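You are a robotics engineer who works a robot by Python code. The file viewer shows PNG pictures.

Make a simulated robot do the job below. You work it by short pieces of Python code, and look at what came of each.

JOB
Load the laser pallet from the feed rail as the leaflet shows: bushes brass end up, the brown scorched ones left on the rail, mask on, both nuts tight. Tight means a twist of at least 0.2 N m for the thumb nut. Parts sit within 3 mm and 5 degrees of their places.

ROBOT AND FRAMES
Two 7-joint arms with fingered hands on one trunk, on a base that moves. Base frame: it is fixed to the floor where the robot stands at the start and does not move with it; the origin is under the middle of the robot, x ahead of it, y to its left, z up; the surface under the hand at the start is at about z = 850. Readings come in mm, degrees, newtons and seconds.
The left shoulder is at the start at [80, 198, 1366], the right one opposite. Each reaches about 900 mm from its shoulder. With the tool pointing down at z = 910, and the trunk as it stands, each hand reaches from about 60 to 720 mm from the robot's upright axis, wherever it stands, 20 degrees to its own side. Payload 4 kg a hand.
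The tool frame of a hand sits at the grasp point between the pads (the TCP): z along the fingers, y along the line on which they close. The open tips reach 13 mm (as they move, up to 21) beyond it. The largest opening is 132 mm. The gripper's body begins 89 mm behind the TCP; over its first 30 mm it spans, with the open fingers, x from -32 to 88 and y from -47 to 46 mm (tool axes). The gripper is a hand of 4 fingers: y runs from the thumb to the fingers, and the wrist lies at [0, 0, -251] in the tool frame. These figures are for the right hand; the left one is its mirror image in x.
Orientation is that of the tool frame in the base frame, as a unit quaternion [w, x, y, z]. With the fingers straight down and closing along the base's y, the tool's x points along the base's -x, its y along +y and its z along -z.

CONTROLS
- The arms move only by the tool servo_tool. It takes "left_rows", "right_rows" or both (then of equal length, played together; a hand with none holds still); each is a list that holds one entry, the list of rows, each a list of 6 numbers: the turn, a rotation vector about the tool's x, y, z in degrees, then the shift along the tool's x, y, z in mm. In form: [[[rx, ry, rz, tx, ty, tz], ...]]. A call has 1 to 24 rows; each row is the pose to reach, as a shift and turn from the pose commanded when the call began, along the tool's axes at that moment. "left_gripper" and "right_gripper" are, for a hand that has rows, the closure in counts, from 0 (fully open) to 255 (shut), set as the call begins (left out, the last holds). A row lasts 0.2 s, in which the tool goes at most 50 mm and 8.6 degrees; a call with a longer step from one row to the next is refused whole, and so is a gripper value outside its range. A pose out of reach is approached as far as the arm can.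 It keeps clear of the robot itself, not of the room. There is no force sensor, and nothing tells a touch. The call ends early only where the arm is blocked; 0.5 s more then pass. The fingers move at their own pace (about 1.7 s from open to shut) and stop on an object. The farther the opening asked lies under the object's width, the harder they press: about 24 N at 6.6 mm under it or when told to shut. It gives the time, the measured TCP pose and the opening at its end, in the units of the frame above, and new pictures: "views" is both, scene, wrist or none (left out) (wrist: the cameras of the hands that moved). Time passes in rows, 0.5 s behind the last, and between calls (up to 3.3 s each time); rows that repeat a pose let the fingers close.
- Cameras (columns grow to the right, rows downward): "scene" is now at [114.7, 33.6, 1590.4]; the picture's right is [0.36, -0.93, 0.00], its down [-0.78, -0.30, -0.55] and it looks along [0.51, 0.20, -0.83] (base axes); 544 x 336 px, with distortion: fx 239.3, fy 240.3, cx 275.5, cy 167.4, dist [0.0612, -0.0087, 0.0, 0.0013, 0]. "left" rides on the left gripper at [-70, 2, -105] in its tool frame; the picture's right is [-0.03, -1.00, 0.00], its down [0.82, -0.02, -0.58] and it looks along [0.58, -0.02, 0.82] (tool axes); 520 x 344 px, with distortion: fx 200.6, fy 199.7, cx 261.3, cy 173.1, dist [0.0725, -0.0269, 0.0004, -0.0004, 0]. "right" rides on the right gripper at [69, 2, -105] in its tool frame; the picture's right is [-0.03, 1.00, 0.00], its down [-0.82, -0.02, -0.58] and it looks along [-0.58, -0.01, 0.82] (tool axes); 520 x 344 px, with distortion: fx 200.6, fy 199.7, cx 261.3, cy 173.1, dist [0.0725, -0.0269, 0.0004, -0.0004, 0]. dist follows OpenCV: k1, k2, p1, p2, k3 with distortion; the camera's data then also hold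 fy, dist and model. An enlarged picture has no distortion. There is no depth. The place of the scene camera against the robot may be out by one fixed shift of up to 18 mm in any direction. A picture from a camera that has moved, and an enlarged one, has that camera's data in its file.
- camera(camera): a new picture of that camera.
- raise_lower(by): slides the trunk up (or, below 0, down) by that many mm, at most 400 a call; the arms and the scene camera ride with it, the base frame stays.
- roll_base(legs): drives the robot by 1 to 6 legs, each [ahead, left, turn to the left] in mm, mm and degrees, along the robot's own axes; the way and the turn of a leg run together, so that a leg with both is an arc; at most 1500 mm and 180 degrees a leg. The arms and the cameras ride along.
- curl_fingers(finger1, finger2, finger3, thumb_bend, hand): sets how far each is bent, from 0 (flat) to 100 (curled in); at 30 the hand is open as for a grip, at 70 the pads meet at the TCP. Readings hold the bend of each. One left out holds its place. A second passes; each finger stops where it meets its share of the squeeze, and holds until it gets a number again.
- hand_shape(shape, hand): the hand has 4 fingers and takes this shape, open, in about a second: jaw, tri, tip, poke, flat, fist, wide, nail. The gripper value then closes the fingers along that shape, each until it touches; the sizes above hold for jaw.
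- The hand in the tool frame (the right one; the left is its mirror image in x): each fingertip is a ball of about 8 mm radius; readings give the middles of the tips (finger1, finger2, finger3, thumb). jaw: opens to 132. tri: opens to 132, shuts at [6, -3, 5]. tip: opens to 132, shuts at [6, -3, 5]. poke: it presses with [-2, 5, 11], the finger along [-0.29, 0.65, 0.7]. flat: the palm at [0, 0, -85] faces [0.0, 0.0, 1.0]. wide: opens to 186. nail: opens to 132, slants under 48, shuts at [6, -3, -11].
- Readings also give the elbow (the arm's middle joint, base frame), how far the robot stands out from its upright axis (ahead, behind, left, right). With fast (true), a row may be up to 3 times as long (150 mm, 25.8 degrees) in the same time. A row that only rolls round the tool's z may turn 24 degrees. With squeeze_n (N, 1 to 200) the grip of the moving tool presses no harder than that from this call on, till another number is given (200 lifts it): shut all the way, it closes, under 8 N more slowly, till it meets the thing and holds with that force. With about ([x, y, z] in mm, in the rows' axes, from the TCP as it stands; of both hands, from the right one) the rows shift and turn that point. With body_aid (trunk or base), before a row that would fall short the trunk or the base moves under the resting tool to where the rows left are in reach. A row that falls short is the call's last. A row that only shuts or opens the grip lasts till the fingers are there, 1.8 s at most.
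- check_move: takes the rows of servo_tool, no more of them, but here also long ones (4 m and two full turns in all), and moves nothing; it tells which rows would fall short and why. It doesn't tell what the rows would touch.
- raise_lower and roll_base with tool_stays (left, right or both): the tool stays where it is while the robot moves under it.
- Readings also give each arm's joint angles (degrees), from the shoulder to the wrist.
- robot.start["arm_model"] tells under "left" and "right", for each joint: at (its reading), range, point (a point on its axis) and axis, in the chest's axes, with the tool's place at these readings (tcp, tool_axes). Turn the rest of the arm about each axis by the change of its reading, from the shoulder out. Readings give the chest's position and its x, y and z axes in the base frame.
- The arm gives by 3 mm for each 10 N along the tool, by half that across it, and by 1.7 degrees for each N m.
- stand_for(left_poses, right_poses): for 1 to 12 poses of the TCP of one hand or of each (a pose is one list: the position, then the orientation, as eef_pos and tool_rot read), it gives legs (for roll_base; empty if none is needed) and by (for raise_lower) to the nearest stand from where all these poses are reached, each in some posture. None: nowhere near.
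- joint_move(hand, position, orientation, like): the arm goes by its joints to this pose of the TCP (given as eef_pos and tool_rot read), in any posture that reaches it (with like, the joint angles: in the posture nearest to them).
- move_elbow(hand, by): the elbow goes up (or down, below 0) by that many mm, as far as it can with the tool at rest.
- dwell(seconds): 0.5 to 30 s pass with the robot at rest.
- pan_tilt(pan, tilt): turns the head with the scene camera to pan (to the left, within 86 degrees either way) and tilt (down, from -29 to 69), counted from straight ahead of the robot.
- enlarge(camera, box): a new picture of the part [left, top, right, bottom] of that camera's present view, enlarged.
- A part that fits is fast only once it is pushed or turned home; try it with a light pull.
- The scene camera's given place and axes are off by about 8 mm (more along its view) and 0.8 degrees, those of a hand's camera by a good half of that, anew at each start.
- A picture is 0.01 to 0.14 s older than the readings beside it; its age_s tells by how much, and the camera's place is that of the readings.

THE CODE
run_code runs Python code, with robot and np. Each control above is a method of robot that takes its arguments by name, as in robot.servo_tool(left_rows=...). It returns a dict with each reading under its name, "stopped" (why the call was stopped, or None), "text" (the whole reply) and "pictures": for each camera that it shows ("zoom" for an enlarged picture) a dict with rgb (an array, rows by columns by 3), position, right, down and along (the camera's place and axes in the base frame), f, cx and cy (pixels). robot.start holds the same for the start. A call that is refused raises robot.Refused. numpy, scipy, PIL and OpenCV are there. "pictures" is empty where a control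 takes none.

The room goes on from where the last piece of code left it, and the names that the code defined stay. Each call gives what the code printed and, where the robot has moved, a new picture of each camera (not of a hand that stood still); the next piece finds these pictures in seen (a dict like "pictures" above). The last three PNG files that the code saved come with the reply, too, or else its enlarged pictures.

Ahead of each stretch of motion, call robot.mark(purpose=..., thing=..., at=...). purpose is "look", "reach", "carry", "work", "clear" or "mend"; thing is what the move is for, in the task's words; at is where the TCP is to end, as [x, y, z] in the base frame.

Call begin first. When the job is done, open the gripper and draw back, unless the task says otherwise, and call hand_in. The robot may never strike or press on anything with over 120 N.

Request:
begin()

```text
The code runs in /workdir/runs/start0.
time_s: 0.0
left_eef_pos: [336.8, 484.7, 986.8]
left_tool_rot: [0.0, 0.001, 1.0, 0.001]
left_finger_gap: 132.2
left_shape: jaw
left_bend: [30.0, 30.0, 30.0, 30.0]
left_fingertips: [[-18.0, 74.4, 5.6], [17.6, 73.6, 5.7], [18.1, -74.2, 5.1], [-18.3, -74.2, 5.2]]
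left_joint angles: [48.3, -20.0, 70.0, 68.1, 105.8, 163.9, 147.4]
left_elbow: [140.9, 267.2, 1129.5]
right_eef_pos: [641.4, 77.0, 1118.5]
right_tool_rot: [0.0, -0.001, 1.0, 0.0]
right_finger_gap: 131.8
right_shape: jaw
right_bend: [30.0, 30.0, 30.0, 30.0]
right_fingertips: [[18.3, 74.0, 5.4], [-17.5, 73.9, 6.1], [-18.5, -74.0, 5.8], [18.8, -73.9, 5.6]]
right_joint angles: [-26.0, 67.2, 5.7, 40.0, 119.6, 148.3, 55.6]
right_elbow: [369.6, -53.4, 1285.1]
trunk travel left (down, up): [-775.0, 65.0]
robot x, y, heading: [0.5, 2.0, 0.1]
stands out: [701.0, 275.0, 567.0, 286.0]
chest position: [2.5, 0.9, 1366.5]
chest axes: [[1.0, 0.0, -0.0026], [0.0, 1.0, -0.0016], [0.0026, 0.0016, 1.0]]
head pan, tilt: [21.0, 56.4]
at 0 s; pictures: scene, right, left
```

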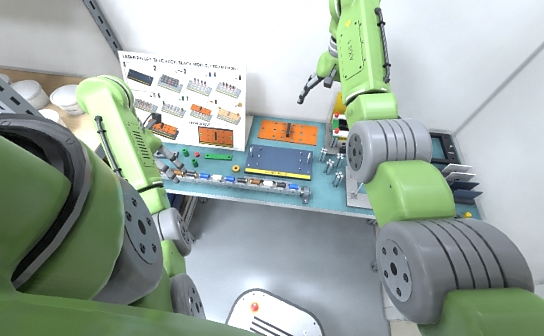

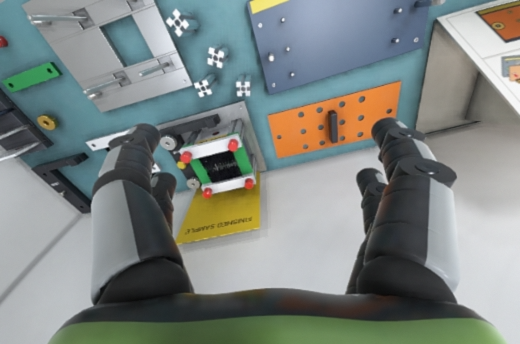

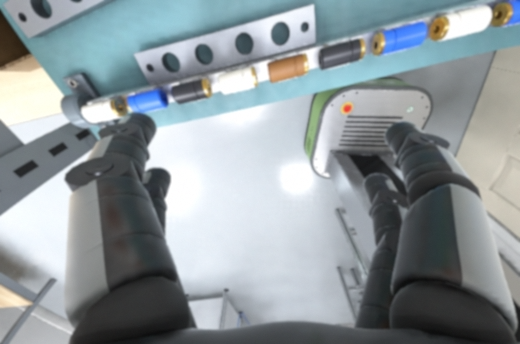

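```python
from PIL import Image
import cv2
def save(p,name,s=1):
    im=Image.fromarray(p['rgb'].astype(np.uint8))
    if s!=1: im=im.resize((int(im.width*s),int(im.height*s)),Image.LANCZOS)
    im.save(name)
r=robot.enlarge(camera='scene',box=[115,45,255,155])
print(r['text'])
z=r['pictures']['zoom']; print({k:(v if k!='rgb' else v.shape) for k,v in z.items()})
save(z,'a.png',2)
print({k:(v if k!='rgb' else v.shape) for k,v in robot.start['pictures']['scene'].items()})
print(robot.start.keys())
print(robot.start['arm_model'])
```

```text
3.08 times; it has an f, cx and cy of its own
{'position': array([ 114.7,   33.6, 1590.4]), 'right': array([ 3.591e-01, -9.333e-01,  5.000e-04]), 'down': array([-0.7784, -0.2998, -0.5515]), 'along': array([ 0.5149,  0.1977, -0.8341]), 'f': 737.2, 'cx': 544.9, 'cy': 369.8, 'age_s': 0.052, 'rgb': (333, 544, 3)}
{'position': array([ 114.7,   33.6, 1590.4]), 'right': array([ 3.591e-01, -9.333e-01,  5.000e-04]), 'down': array([-0.7784, -0.2998, -0.5515]), 'along': array([ 0.5149,  0.1977, -0.8341]), 'f': 239.3, 'cx': 275.5, 'cy': 167.4, 'fy': 240.3, 'dist': array([ 0.0612, -0.0087,  0.    ,  0.0013,  0.    ]), 'model': 'radial', 'age_s': 0.052, 'rgb': (336, 544, 3)}
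dict_keys(['stopped', 'text', 'time_s', 'left_eef_pos', 'left_tool_rot', 'left_finger_gap', 'left_shape', 'left_bend', 'left_fingertips', 'left_joint angles', 'left_elbow', 'right_eef_pos', 'right_tool_rot', 'right_finger_gap', 'right_shape', 'right_bend', 'right_fingertips', 'right_joint angles', 'right_elbow', 'trunk travel left (down, up)', 'robot x, y, heading', 'stands out', 'chest position', 'chest axes', 'head pan, tilt', 'pictures', 'arm_model'])
{'left': {'at': [48.32, -20.03, 70.05, 68.14, 105.8, 163.94, 147.44], 'range': [[-107.0, 107.0], [-66.0, 124.0], [-26.0, 95.0], [2.0, 147.0], [-164.0, 164.0], [-164.0, 164.0], [-172.0, 172.0]], 'point': [[76.2, 195.3, 100.7], [76.5, 195.4, 0.6], [38.6, 152.7, -157.3], [139.8, 266.2, -237.2], [208.3, 343.2, -222.6], [329.7, 479.7, -124.1], [330.0, 479.8, -194.1]], 'axis': [[-0.0026, -0.0016, 1.0], [0.7469, -0.6649, 0.0009], [0.7469, -0.6649, 0.0009], [0.7469, -0.6649, 0.0009], [-0.585, -0.6578, -0.4744], [-0.732, -0.467, 0.496], [-0.0042, -0.0023, 1.0]], 'slides': [False, False, False, False, False, False, False], 'tcp': [330.8, 480.2, -375.5], 'tool_axes': [[-1.0, 0.0002, -0.0042], [0.0002, 1.0, 0.0023], [0.0042, 0.0023, -1.0]]}, 'right': {'at': [-25.99, 67.2, 5.72, 40.01, 119.62, 148.28, 55.61], 'range': [[-107.0, 107.0], [-66.0, 124.0], [-26.0, 95.0], [2.0, 147.0], [-164.0, 164.0], [-164.0, 164.0], [-172.0, 172.0]], 'point': [[76.2, -199.8, 100.1], [76.5, -199.7, 0.0], [215.8, -131.7, -64.6], [369.7, -56.7, -78.9], [463.1, -11.2, -73.8], [634.7, 72.4, 7.6], [635.0, 72.6, -62.4]], 'axis': [[0.0026, 0.0016, -1.0], [0.4382, -0.8989, -0.0003], [0.4382, -0.8989, -0.0003], [0.4382, -0.8989, -0.0003], [0.8268, 0.403, 0.3924], [0.4915, 0.7159, -0.496], [0.0044, 0.0028, -1.0]], 'slides': [False, False, False, False, False, False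, False], 'tcp': [635.8, 73.2, -243.7], 'tool_axes': [[-1.0, 0.0003, -0.0043], [0.0003, 1.0, 0.0028], [0.0044, 0.0028, -1.0]]}}
at 0 s; pictures: a.png
```

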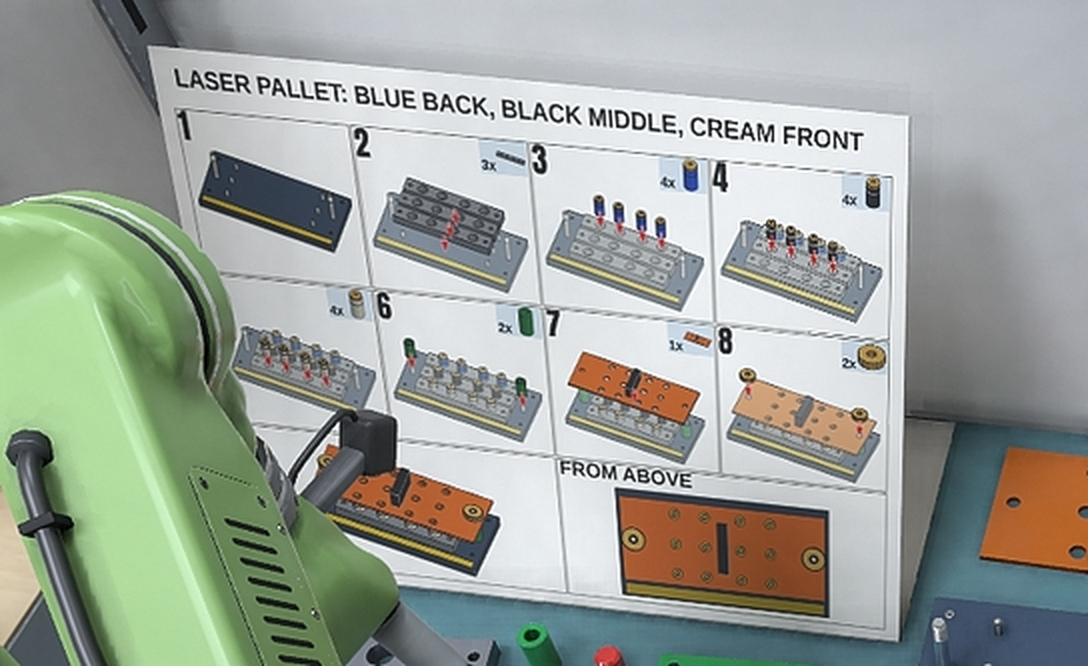

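```python
def zoom(cam,box,name=None,s=2):
    r=robot.enlarge(camera=cam,box=box)
    z=r['pictures']['zoom']
    if name: save(z,name,s)
    return z
zoom('scene',[125,58,190,98],'a.png')
zoom('scene',[180,62,245,102],'b.png')
zoom('scene',[180,92,245,132],'c.png')
```

```text
at 0 s; pictures: a.png, b.png, c.png
```

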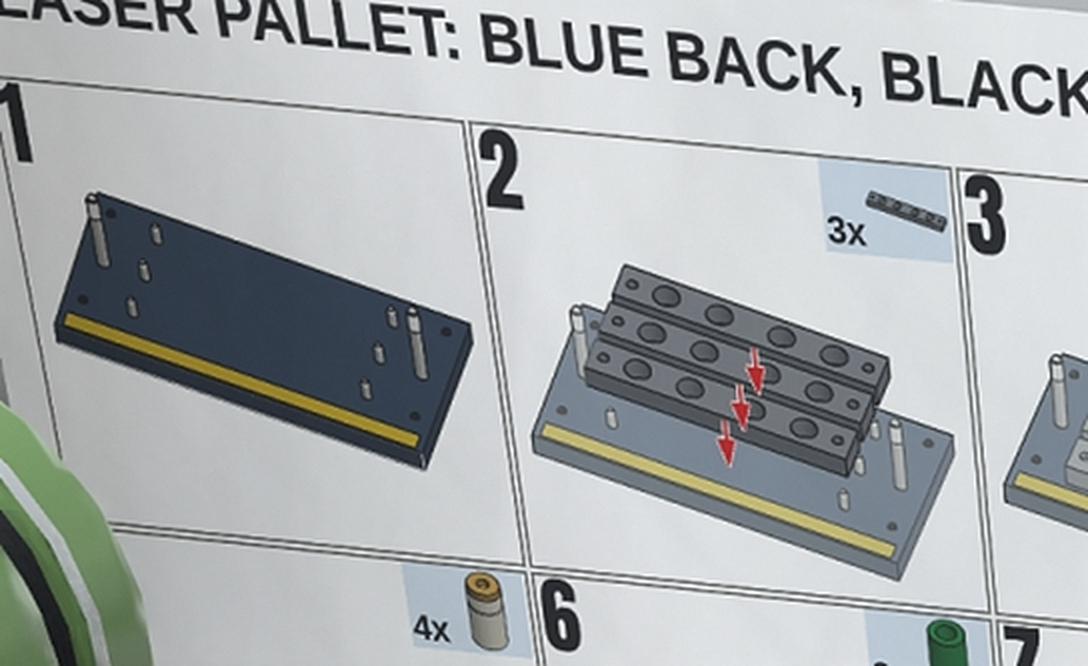

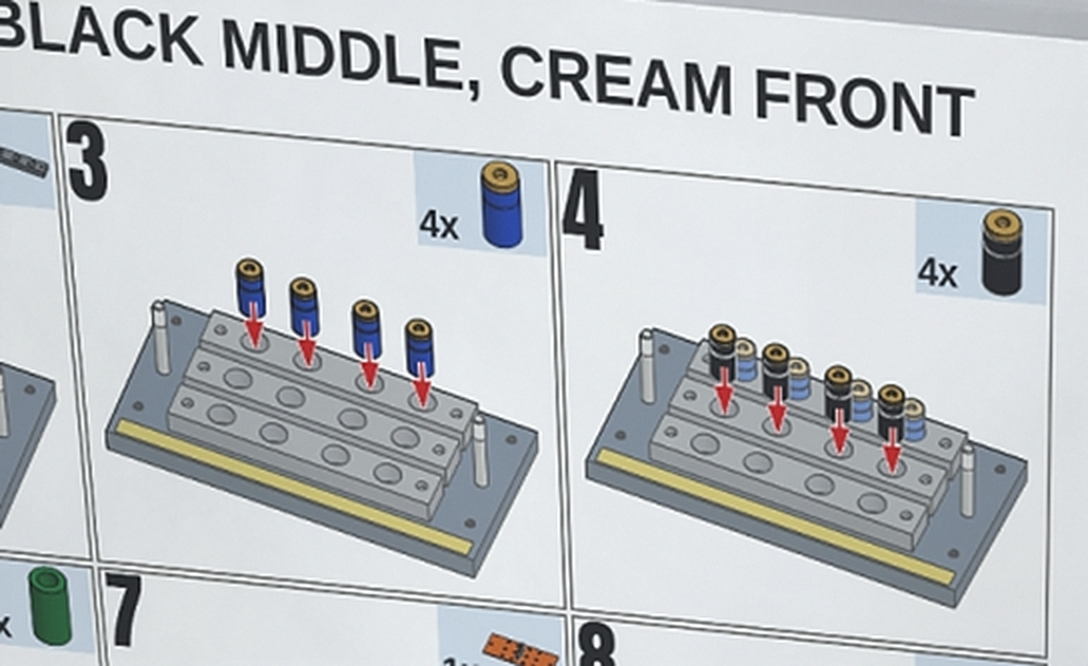

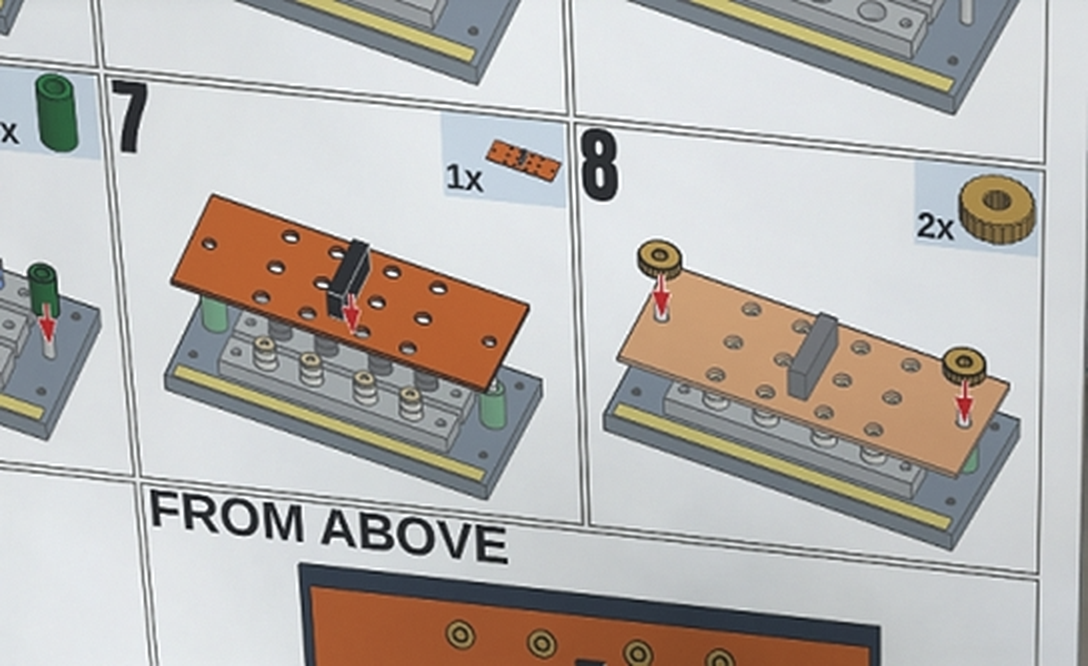

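```python
Z1=zoom('scene',[145,135,245,197],'a.png')
Z2=zoom('scene',[225,140,325,212],'b.png')
Z3=zoom('scene',[245,105,365,190],'c.png')
```

```text
at 0 s; pictures: a.png, b.png, c.png
```

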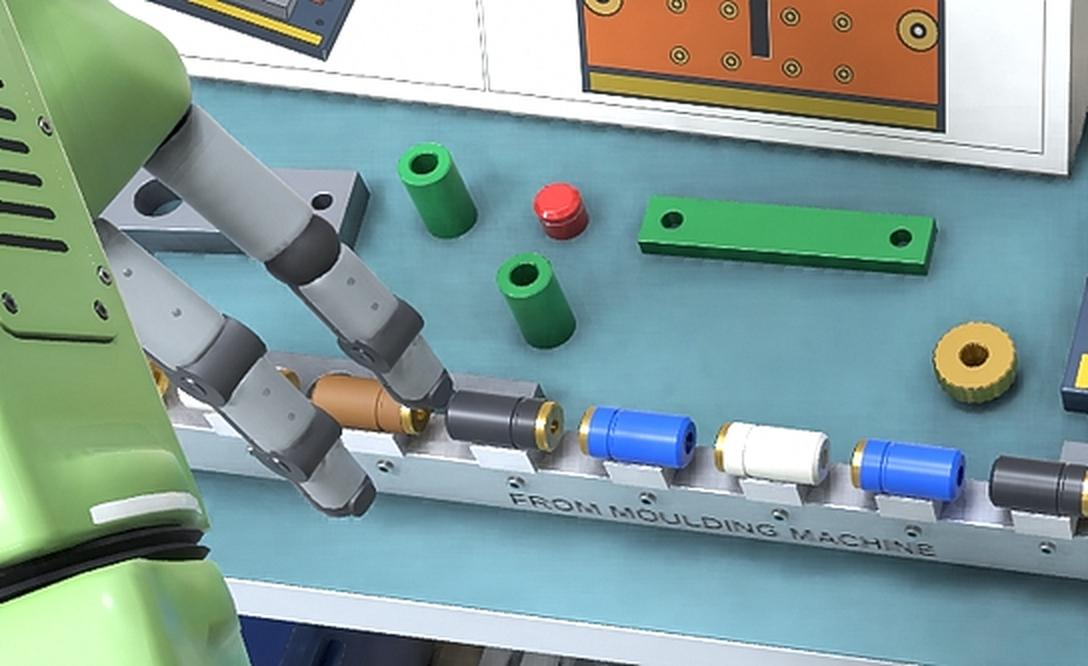

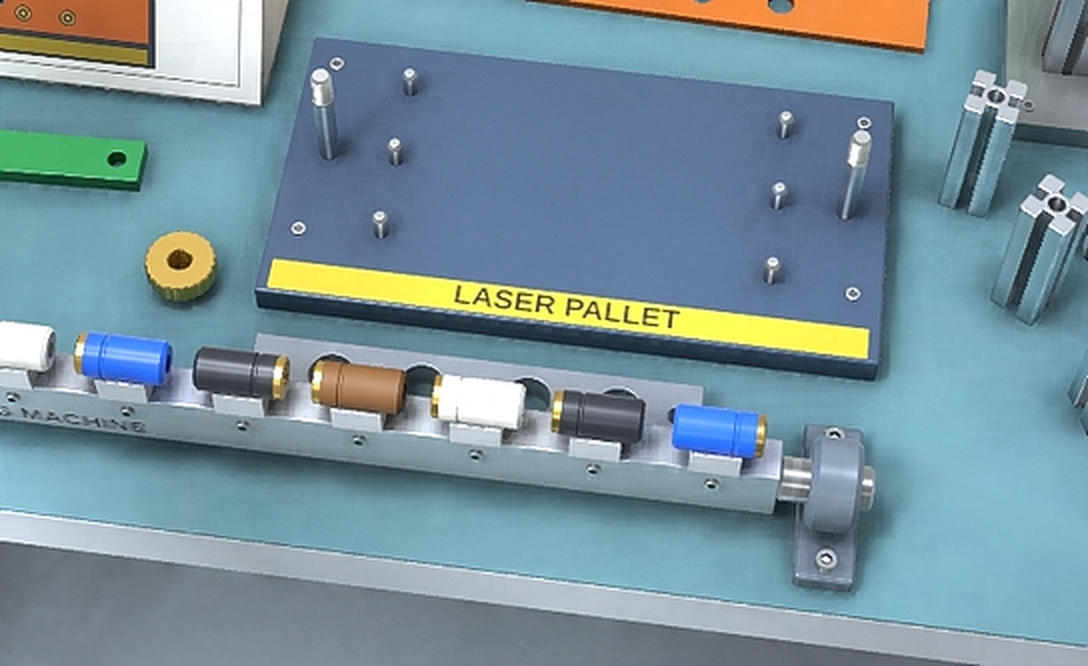

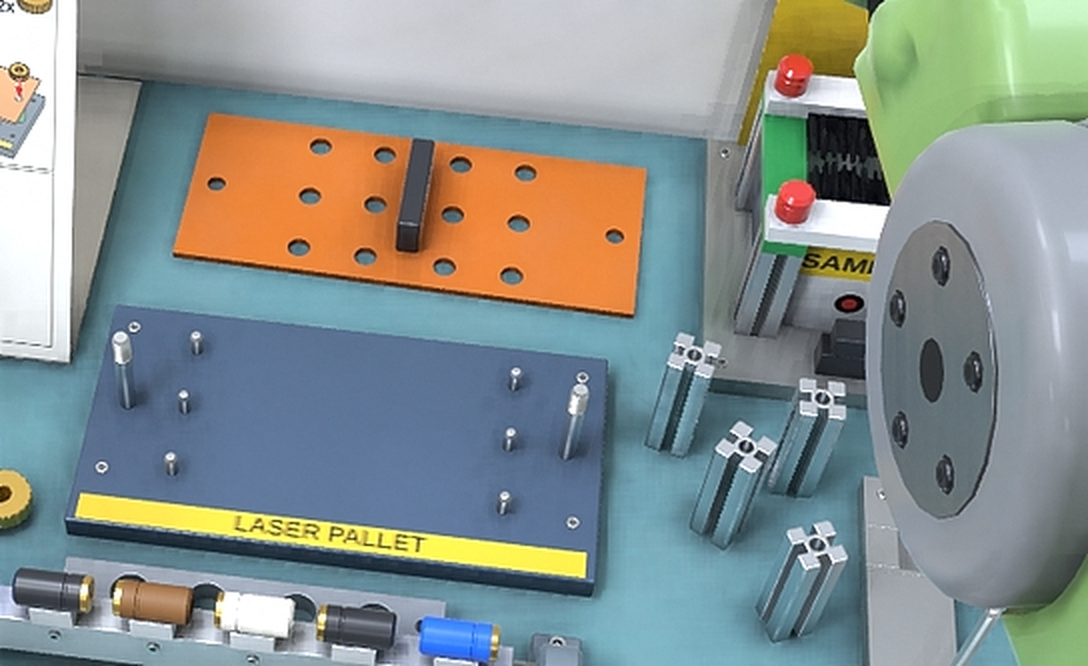

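```python
ZL1=zoom('left',[0,0,260,172],'a.png')
ZL2=zoom('left',[260,0,520,172],'b.png')
ZR1=zoom('right',[0,0,260,172],'c.png')
```

```text
at 0 s; pictures: a.png, b.png, c.png
```

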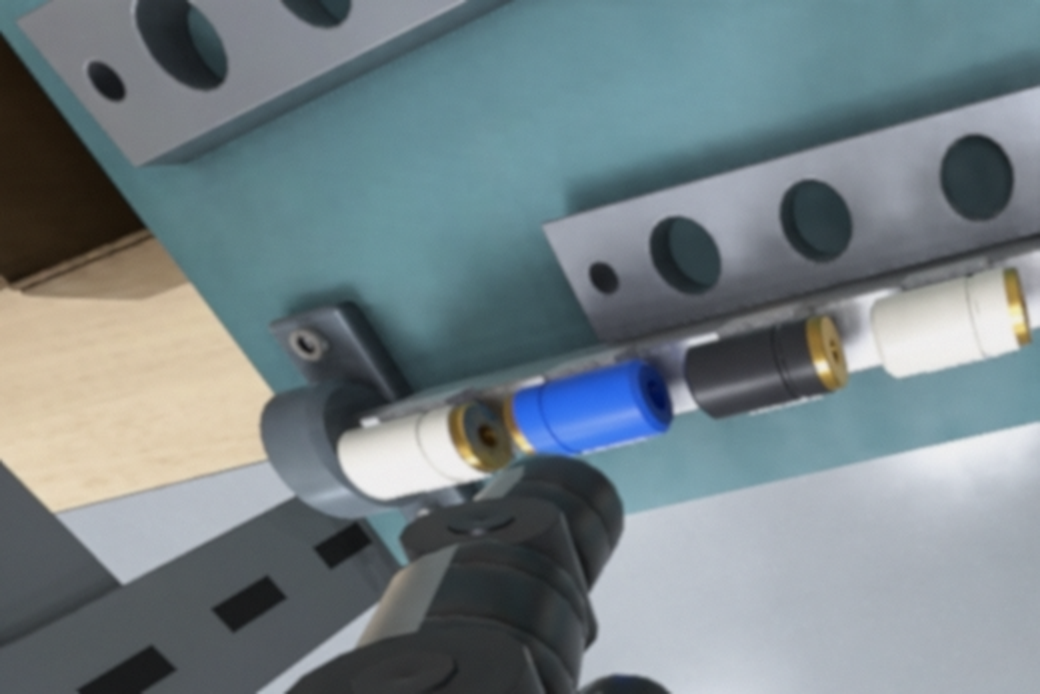

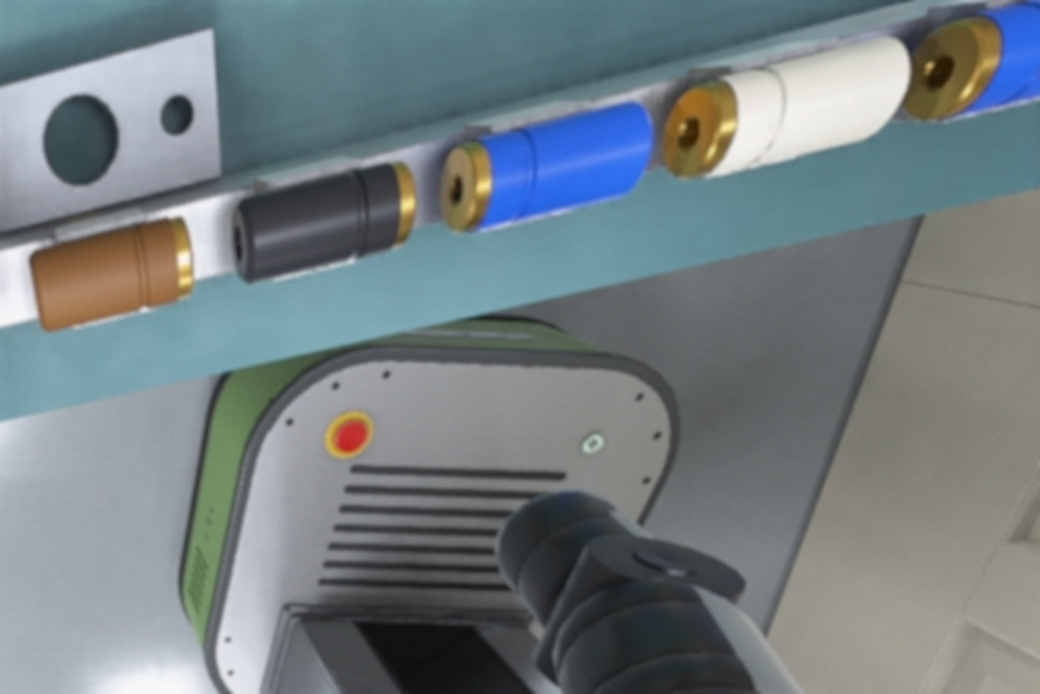

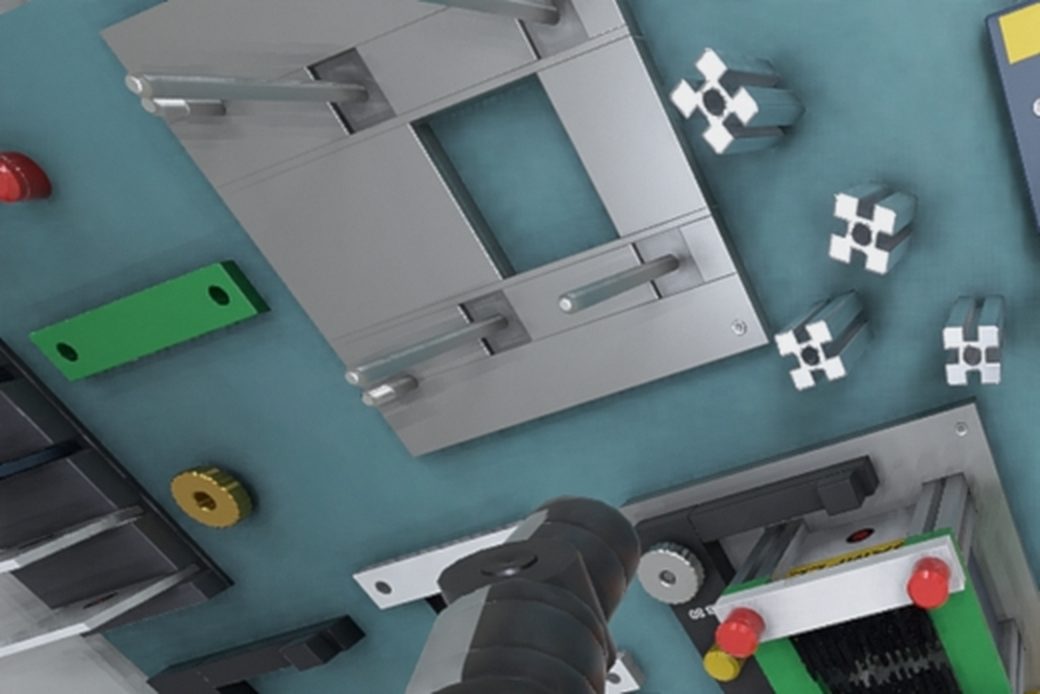

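```python
ZR2=zoom('right',[230,0,470,172],'a.png')
Z4=zoom('scene',[400,120,510,230],'b.png')
Z5=zoom('scene',[100,85,200,160],'c.png')
```

```text
at 0 s; pictures: a.png, b.png, c.png
```

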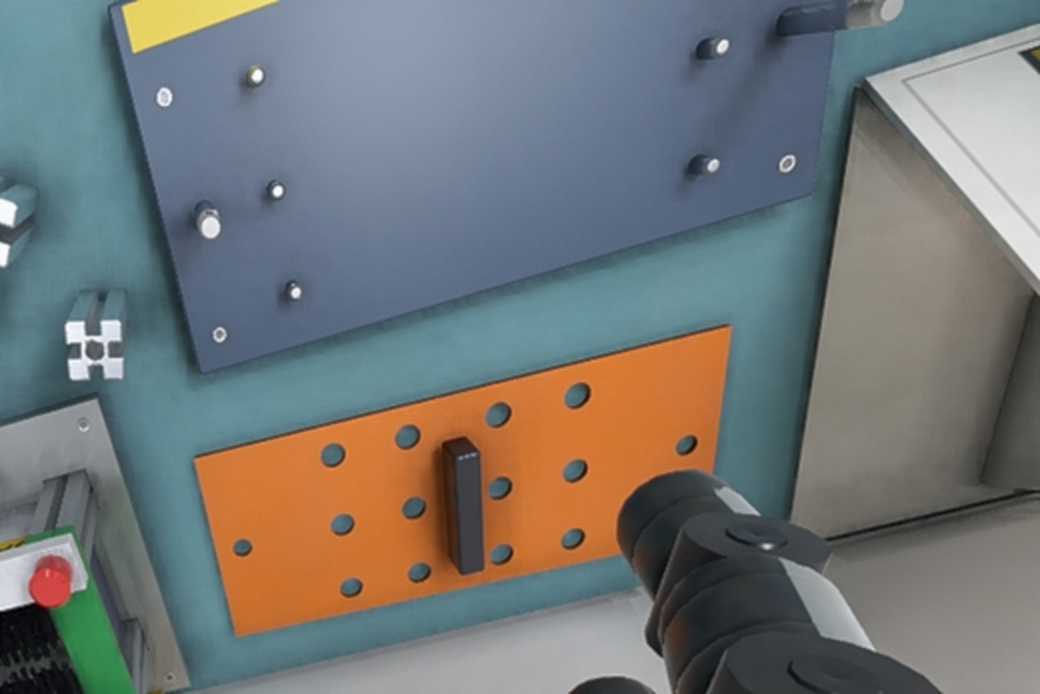

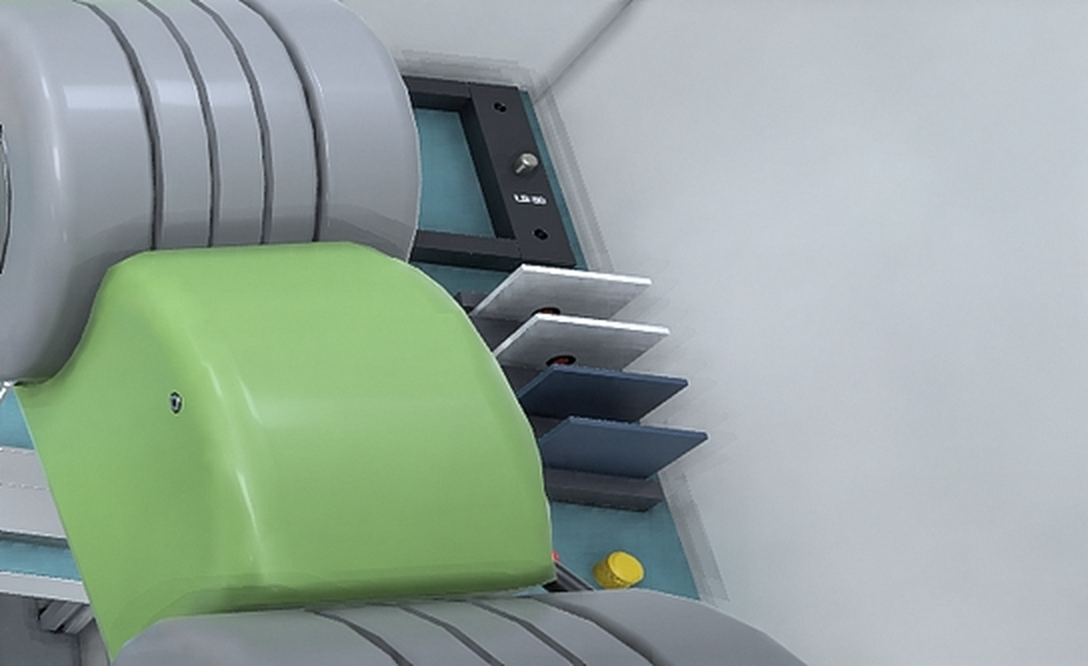

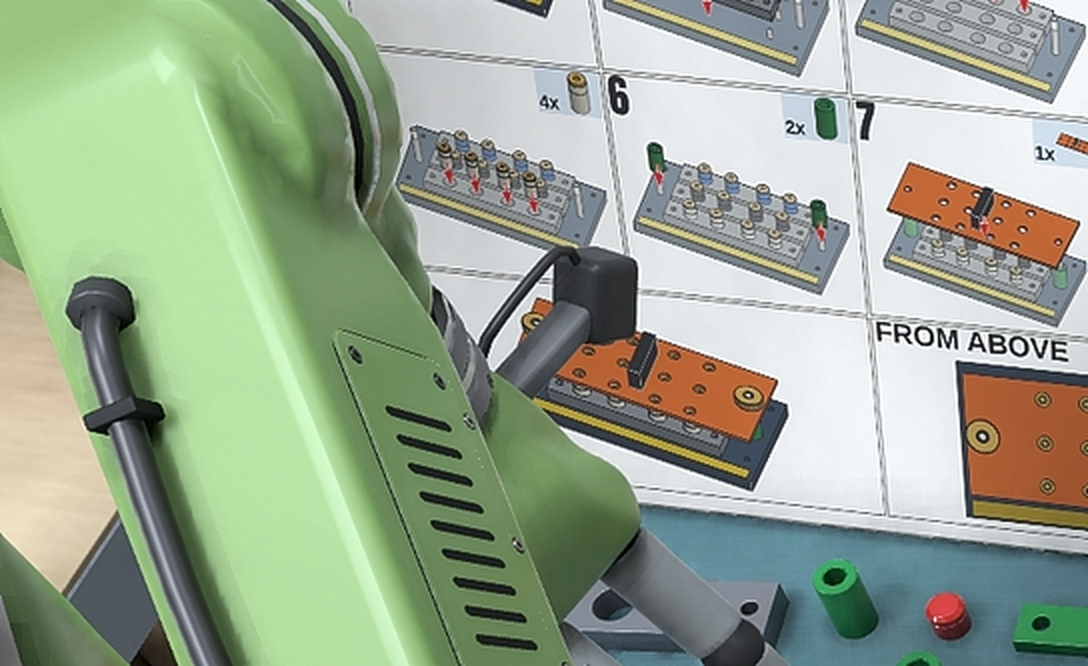

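```python
np.set_printoptions(precision=1,suppress=True,linewidth=160)
from scipy.spatial.transform import Rotation as Rot, Slerp
def ray(p,u,v):
    if 'dist' in p and p.get('dist') is not None:
        K=np.array([[p['f'],0,p['cx']],[0,p.get('fy',p['f']),p['cy']],[0,0,1]])
        x,y=cv2.undistortPoints(np.array([[[u,v]]],float),K,np.array(p['dist'],float))[0,0]
    else:
        x=(u-p['cx'])/p['f']; y=(v-p['cy'])/p['f']
    d=x*np.array(p['right'])+y*np.array(p['down'])+np.array(p['along'])
    return np.array(p['position'],float),d/np.linalg.norm(d)
def onz(p,u,v,z,s=2):
    o,d=ray(p,(u+.5)/s-.5,(v+.5)/s-.5); return o+d*(z-o[2])/d[2]
def tri(obs):
    A=np.zeros((3,3));b=np.zeros(3);rs=[]
    for (p,u,v,s) in obs:
        o,d=ray(p,(u+.5)/s-.5,(v+.5)/s-.5);M=np.eye(3)-np.outer(d,d);A+=M;b+=M@o;rs.append((o,M))
    X=np.linalg.solve(A,b)
    return X,[round(float(np.linalg.norm(M@(X-o))),1) for o,M in rs]
def proj(p,X):
    X=np.atleast_2d(X)-np.array(p['position'])
    c=np.stack([X@np.array(p['right']),X@np.array(p['down']),X@np.array(p['along'])],1)
    if 'dist' in p and p.get('dist') is not None:
        K=np.array([[p['f'],0,p['cx']],[0,p.get('fy',p['f']),p['cy']],[0,0,1]])
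        return cv2.projectPoints(c.reshape(-1,1,3),np.zeros(3),np.zeros(3),K,np.array(p['dist'],float))[0].reshape(-1,2)
    return np.stack([p['f']*c[:,0]/c[:,2]+p['cx'],p['f']*c[:,1]/c[:,2]+p['cy']],1)
# pallet features scene Z2 / right ZR2
pairs={'screw BR':((864,123),(220,334)),'screw FR':((853,294),(165,97)),'screw BL':((337,64),(787,163)),
'pin BR':((786,117),(294,292)),'pin MR':((779,188),(277,190)),'pin FR':((772,263),(256,75)),'pin BL':((409,74),(712,165)),'pin ML':((394,144),(721,46)),
'studR':((861,136),(210,226)),'studL':((320,75),(888,10))}
for k,(a,b) in pairs.items():
    print(k,*tri([(Z2,*a,2),(ZR2,*b,2)]))
pairs={'mask hole L':((216,184),(686,444)),'mask hole R':((614,236),(242,547)),'mask FR':((635,313),(195,459)),'mask FL':((174,254),(731,326)),'mask BR':((646,169),(237,636))}
for k,(a,b) in pairs.items():
    print(k,*tri([(Z3,*a,2),(ZR2,*b,2)]))
pairs={'blue brass':((586,433),(462,187)),'black brass':((552,426),(408,204))}
for k,(a,b) in pairs.items():
    print(k,*tri([(Z1,*a,2),(ZL2,*b,2)]))
print('nut2',onz(ZR1,205,497,860))
print('nut1',onz(Z2,181,260,860))
print('edge',onz(Z2,0,511,850),onz(Z2,1088,647,850),onz(ZL2,0,420,850),onz(ZL2,1040,188,850))
```

```text
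screw BR [637.8 100.  905.3] [4.7, 4.7]
screw FR [568.8  82.3 894.3] [4.7, 4.7]
screw BL [596.3 300.9 886.5] [11.9, 11.9]
pin BR [624.1 126.3 911.7] [6.3, 6.3]
pin MR [594.5 119.3 907.9] [6.2, 6.2]
pin FR [564.3 111.8 903.8] [6.2, 6.2]
pin BL [595.  268.4 898.1] [11.3, 11.3]
pin ML [563.2 260.9 896.7] [11.2, 11.2]
studR [599.8  94.8 947.2] [4.9, 4.9]
studL [558.5 287.  930.6] [12.0, 12.0]
mask hole L [697.1 302.6 880.2] [12.4, 12.4]
mask hole R [715.8 109.1 914.4] [4.5, 4.5]
mask FR [682.7  89.5 905. ] [3.2, 3.2]
mask FL [650.8 305.7 877.4] [11.6, 11.6]
mask BR [748.1 105.8 929.5] [3.5, 3.5]
blue brass [401.3 407.4 932.7] [3.5, 3.5]
black brass [398.7 416.7 935.4] [3.5, 3.5]
nut2 [ 705.6 -311.2  860. ]
nut1 [510.9 340.7 860. ]
edge [391.9 358.  850. ] [483.8 -31.1 850. ] [333.2 484.5 850. ] [397.7 224.8 850. ]
at 0 s; pictures: none, as the robot has not moved
```

```python
np.set_printoptions(precision=3,suppress=True,linewidth=160)
P0=robot.start['pictures']
for n,p in [('right',P0['right']),('ZR2',ZR2),('Z2',Z2),('Z3',Z3),('left',P0['left']),('ZL2',ZL2)]:
    print(n,{k:(v if k!='rgb' else v.shape) for k,v in p.items()})
for k,(a,b) in {'screw BR':((864,123),(220,334)),'screw FR':((853,294),(165,97)),'screw BL':((337,64),(787,163))}.items():
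    print(k,onz(Z2,*a,866),onz(ZR2,*b,866),proj(P0['right'],onz(ZR2,*b,866)),proj(P0['scene'],onz(Z2,*a,866)))
save(P0['right'],'a.png',2);save(P0['scene'],'b.png',2)
```

```text
right {'position': array([ 572.1,   78.9, 1221.7]), 'right': array([ 0.024,  1.   , -0.   ]), 'down': array([ 0.816, -0.02 ,  0.578]), 'along': array([ 0.577, -0.014, -0.816]), 'f': 200.6, 'cx': 261.3, 'cy': 173.1, 'fy': 199.7, 'dist': array([ 0.072, -0.027,  0.   , -0.   ,  0.   ]), 'model': 'radial', 'age_s': 0.032, 'rgb': (344, 520, 3)}
ZR2 {'position': array([ 572.1,   78.9, 1221.7]), 'right': array([ 0.024,  1.   , -0.   ]), 'down': array([ 0.816, -0.02 ,  0.578]), 'along': array([ 0.577, -0.014, -0.816]), 'f': 417.7, 'cx': 84.2, 'cy': 348.9, 'age_s': 0.032, 'rgb': (347, 520, 3)}
Z2 {'position': array([ 114.7,   33.6, 1590.4]), 'right': array([ 0.359, -0.933,  0.001]), 'down': array([-0.778, -0.3  , -0.551]), 'along': array([ 0.515,  0.198, -0.834]), 'f': 1112.0, 'cx': 274.3, 'cy': 126.7, 'age_s': 0.052, 'rgb': (333, 544, 3)}
Z3 {'position': array([ 114.7,   33.6, 1590.4]), 'right': array([ 0.359, -0.933,  0.001]), 'down': array([-0.778, -0.3  , -0.551]), 'along': array([ 0.515,  0.198, -0.834]), 'f': 944.6, 'cx': 157.2, 'cy': 244.1, 'age_s': 0.052, 'rgb': (333, 544, 3)}
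left {'position': array([ 405.8,  484.7, 1091.8]), 'right': array([ 0.026, -1.   , -0.001]), 'down': array([-0.815, -0.022,  0.579]), 'along': array([-0.579, -0.015, -0.815]), 'f': 200.6, 'cx': 261.3, 'cy': 173.1, 'fy': 199.7, 'dist': array([ 0.072, -0.027,  0.   , -0.   ,  0.   ]), 'model': 'radial', 'age_s': 0.029, 'rgb': (344, 520, 3)}
ZL2 {'position': array([ 405.8,  484.7, 1091.8]), 'right': array([ 0.026, -1.   , -0.001]), 'down': array([-0.815, -0.022,  0.579]), 'along': array([-0.579, -0.015, -0.815]), 'f': 409.6, 'cx': 2.5, 'cy': 348.3, 'age_s': 0.029, 'rgb': (347, 520, 3)}
screw BR [667.384 108.788 866.   ] [646.349  97.412 866.   ] [[273.713  84.926]] [[309.447 153.216]]
screw FR [586.719  89.187 866.   ] [569.178  77.555 866.   ] [[260.297  25.128]] [[308.25  171.724]]
screw BL [618.262 321.044 866.   ] [593.794 300.152 866.   ] [[416.099  39.641]] [[252.657 146.851]]
at 0 s; pictures: a.png, b.png
```

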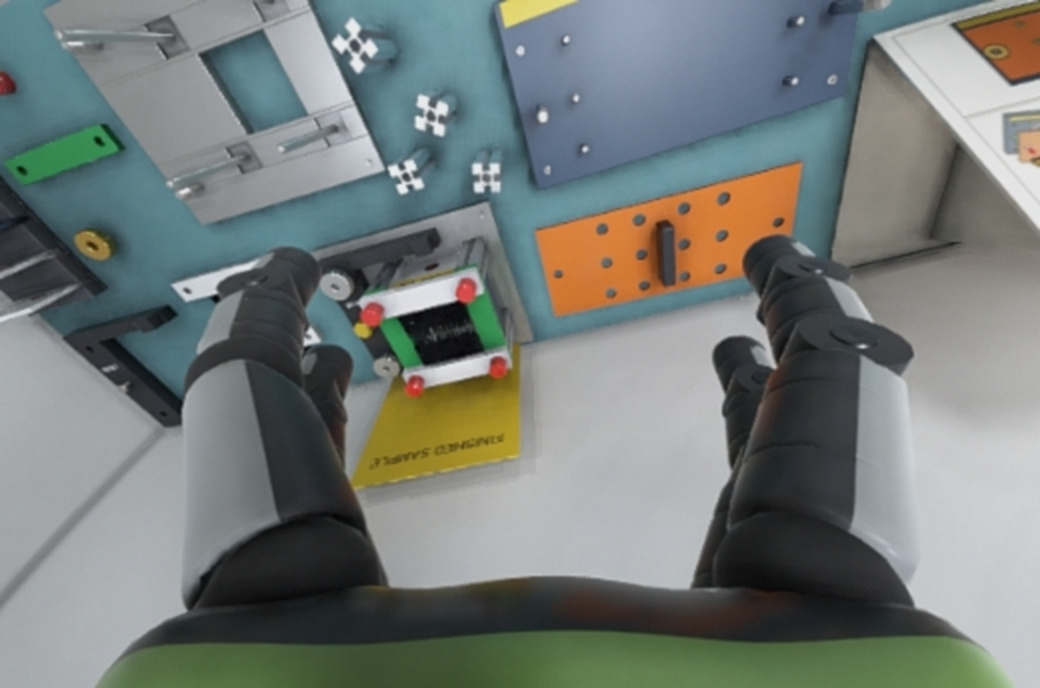

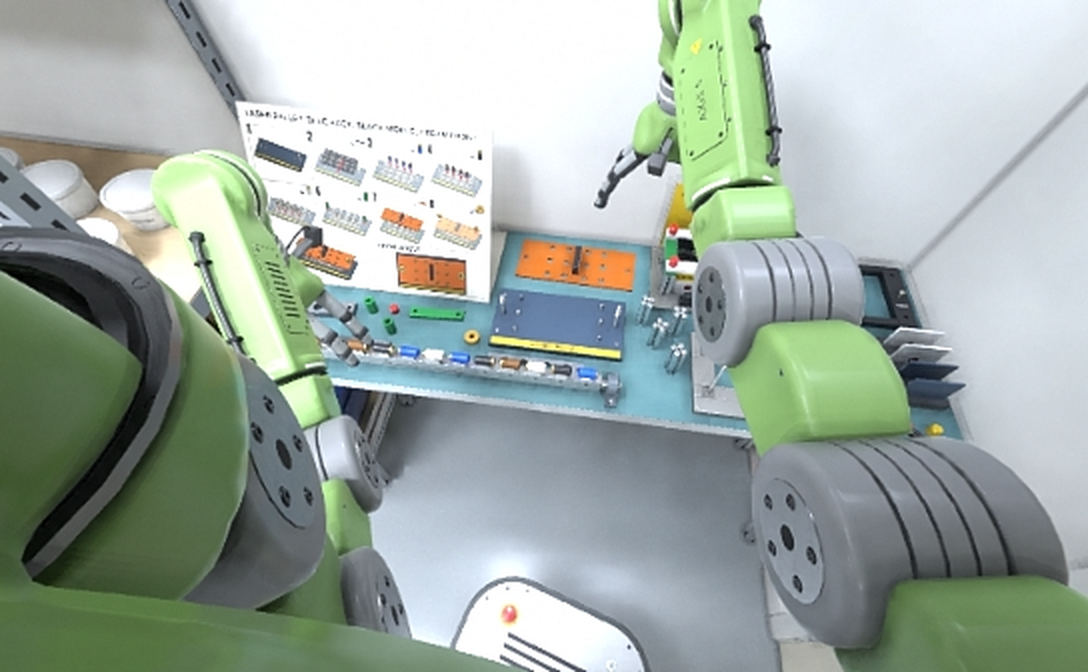

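```python
np.set_printoptions(precision=1,suppress=True,linewidth=160)
def Rq(q): return Rot.from_quat([q[1],q[2],q[3],q[0]]).as_matrix()
def qR(R):
    q=Rot.from_matrix(R).as_quat(); return [float(q[3]),float(q[0]),float(q[1]),float(q[2])]
S=robot.start
def pose(st,h): return np.array(st[h+'_eef_pos'],float),Rq(st[h+'_tool_rot'])
def tipsw(st,h):
    p,R=pose(st,h); return np.array(st[h+'_fingertips'])@R.T+p
def ballpts(p,c,r=8):
    o=np.array(p['position']);d=c-o;L=np.linalg.norm(d);d/=L
    a=np.cross(d,[0.3,0.5,0.1]);a/=np.linalg.norm(a);b=np.cross(d,a)
    t=np.linspace(0,2*np.pi,40)
    return c+r*(np.outer(np.cos(t),a)+np.outer(np.sin(t),b))
def overlay(p,curves,name,s=2,pts=None):
    im=np.array(Image.fromarray(p['rgb'].astype(np.uint8)).resize((p['rgb'].shape[1]*s,p['rgb'].shape[0]*s),Image.LANCZOS))
    for c in curves:
        q=(proj(p,c)+.5)*s-.5
        cv2.polylines(im,[np.round(q*16).astype(np.int32)],False,(255,0,0),1,cv2.LINE_AA,4)
    if pts is not None:
        for q in (proj(p,pts)+.5)*s-.5:
            cv2.circle(im,tuple(np.round(q*16).astype(int)),24,(255,0,255),-1,cv2.LINE_AA,4)
    Image.fromarray(im).save(name)
ZLf=zoom('left',[60,90,220,230])
overlay(ZLf,[ballpts(ZLf,c) for c in tipsw(S,'left')],'a.png')
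ZLg=zoom('left',[320,90,480,230])
overlay(ZLg,[ballpts(ZLg,c) for c in tipsw(S,'left')],'b.png')
ZSf=zoom('scene',[285,60,355,115])
overlay(ZSf,[ballpts(ZSf,c) for c in tipsw(S,'right')],'c.png')
print(proj(Z1,tipsw(S,'left'))*2)
print(S['left_eef_pos'],S['left_tool_rot'])
```

```text
[[-18.4 317.2]
 [-98.4 417.3]
 [353.9 588.6]
 [429.9 478.8]]
[336.8, 484.7, 986.8] [0.0, 0.001, 1.0, 0.001]
at 0 s; pictures: a.png, b.png, c.png
```

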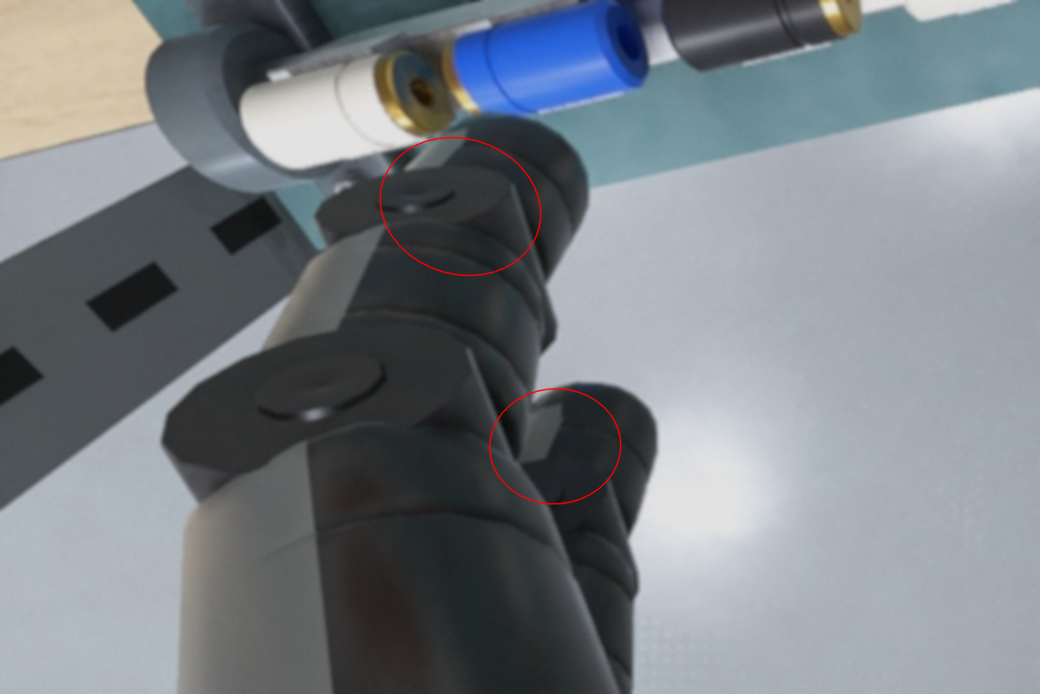

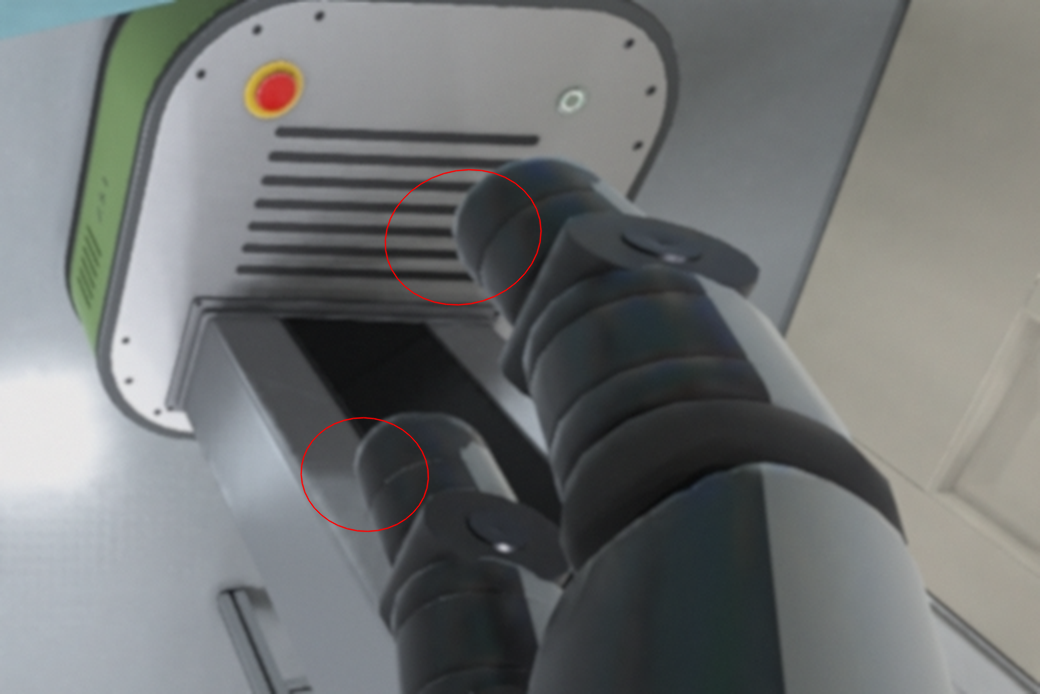

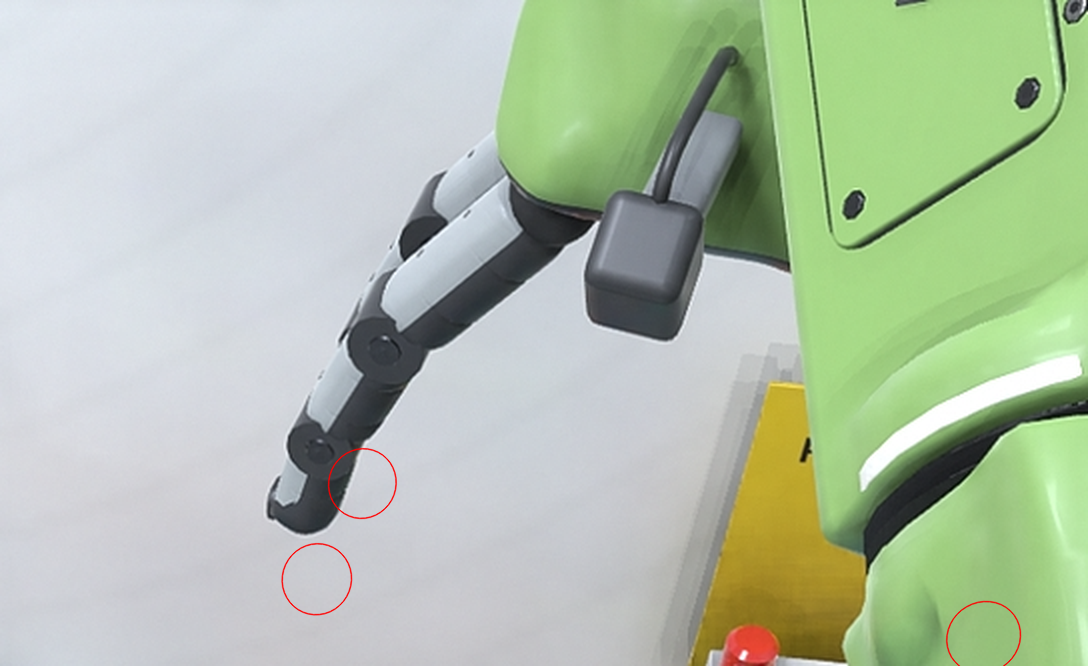

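```python
zt=862
H=[onz(ZL1,603,277,zt),onz(ZL1,685,255,zt),onz(ZL1,816,220,zt),onz(ZL1,977,178,zt),onz(ZL2,81,139,zt),onz(ZL2,177,115,zt)]
H=np.array(H);print(H,np.linalg.norm(np.diff(H,axis=0),axis=1),np.linalg.norm(H[0]-H[-1]))
c=np.array([onz(ZL1,542,226,zt),onz(ZL1,599,341,zt),onz(ZL2,213,29,zt),onz(ZL2,221,176,zt)]);print(c,np.linalg.norm(c[0]-c[1]),np.linalg.norm(c[2]-c[3]),np.linalg.norm(c[0]-c[2]))
print('hole d',np.linalg.norm(onz(ZL2,44,139,zt)-onz(ZL2,119,139,zt)),np.linalg.norm(onz(ZL2,160,115,zt)-onz(ZL2,193,115,zt)))
print('strip far',onz(ZL1,17,22,zt),onz(ZL1,136,166,zt),onz(ZL1,105,80,zt))
for z in (850,866):
  pp={k:onz(ZR2,*b,z+10) for k,b in {'BR':(294,292),'MR':(277,190),'FR':(256,75),'BL':(712,165),'ML':(721,46)}.items()}
  print(z,pp,np.linalg.norm(pp['BR']-pp['BL']),np.linalg.norm(pp['BR']-pp['MR']),np.linalg.norm(pp['FR']-pp['MR']))
zoom('scene',[246,143,276,167],'a.png')
zoom('scene',[288,150,318,182],'b.png')
zoom('scene',[272,176,316,204],'c.png')
```

```text
[[369.5 595.2 862. ]
 [375.  573.5 862. ]
 [383.4 539.9 862. ]
 [393.1 500.6 862. ]
 [401.7 467.2 862. ]
 [406.8 445.6 862. ]] [22.5 34.6 40.5 34.5 22.2] 154.22496505289615
[[380.4 606.9 862. ]
 [354.2 600.6 862. ]
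 [422.3 440.  862. ]
 [395.4 433.4 862. ]] 26.894813396138655 27.683495441715614 172.08127588185758
hole d 17.38992630393634 7.545024832182704
strip far [416.2 708.1 862. ] [390.2 698.4 862. ] [406.5 695.4 862. ]
850 {'BR': array([632.8, 126.7, 860. ]), 'MR': array([598.1, 118.3, 860. ]), 'FR': array([563.7, 109.3, 860. ]), 'BL': array([594.1, 276.7, 860. ]), 'ML': array([559.6, 267.8, 860. ])} 154.91120870466105 35.69166837658017 35.57156648829616
866 {'BR': array([630.1, 124.6, 876. ]), 'MR': array([597. , 116.5, 876. ]), 'FR': array([564.1, 107.9, 876. ]), 'BL': array([593.1, 268. , 876. ]), 'ML': array([560.1, 259.4, 876. ])} 148.05862551617733 34.11282764109412 33.998038526414156
at 0 s; pictures: a.png, b.png, c.png
```

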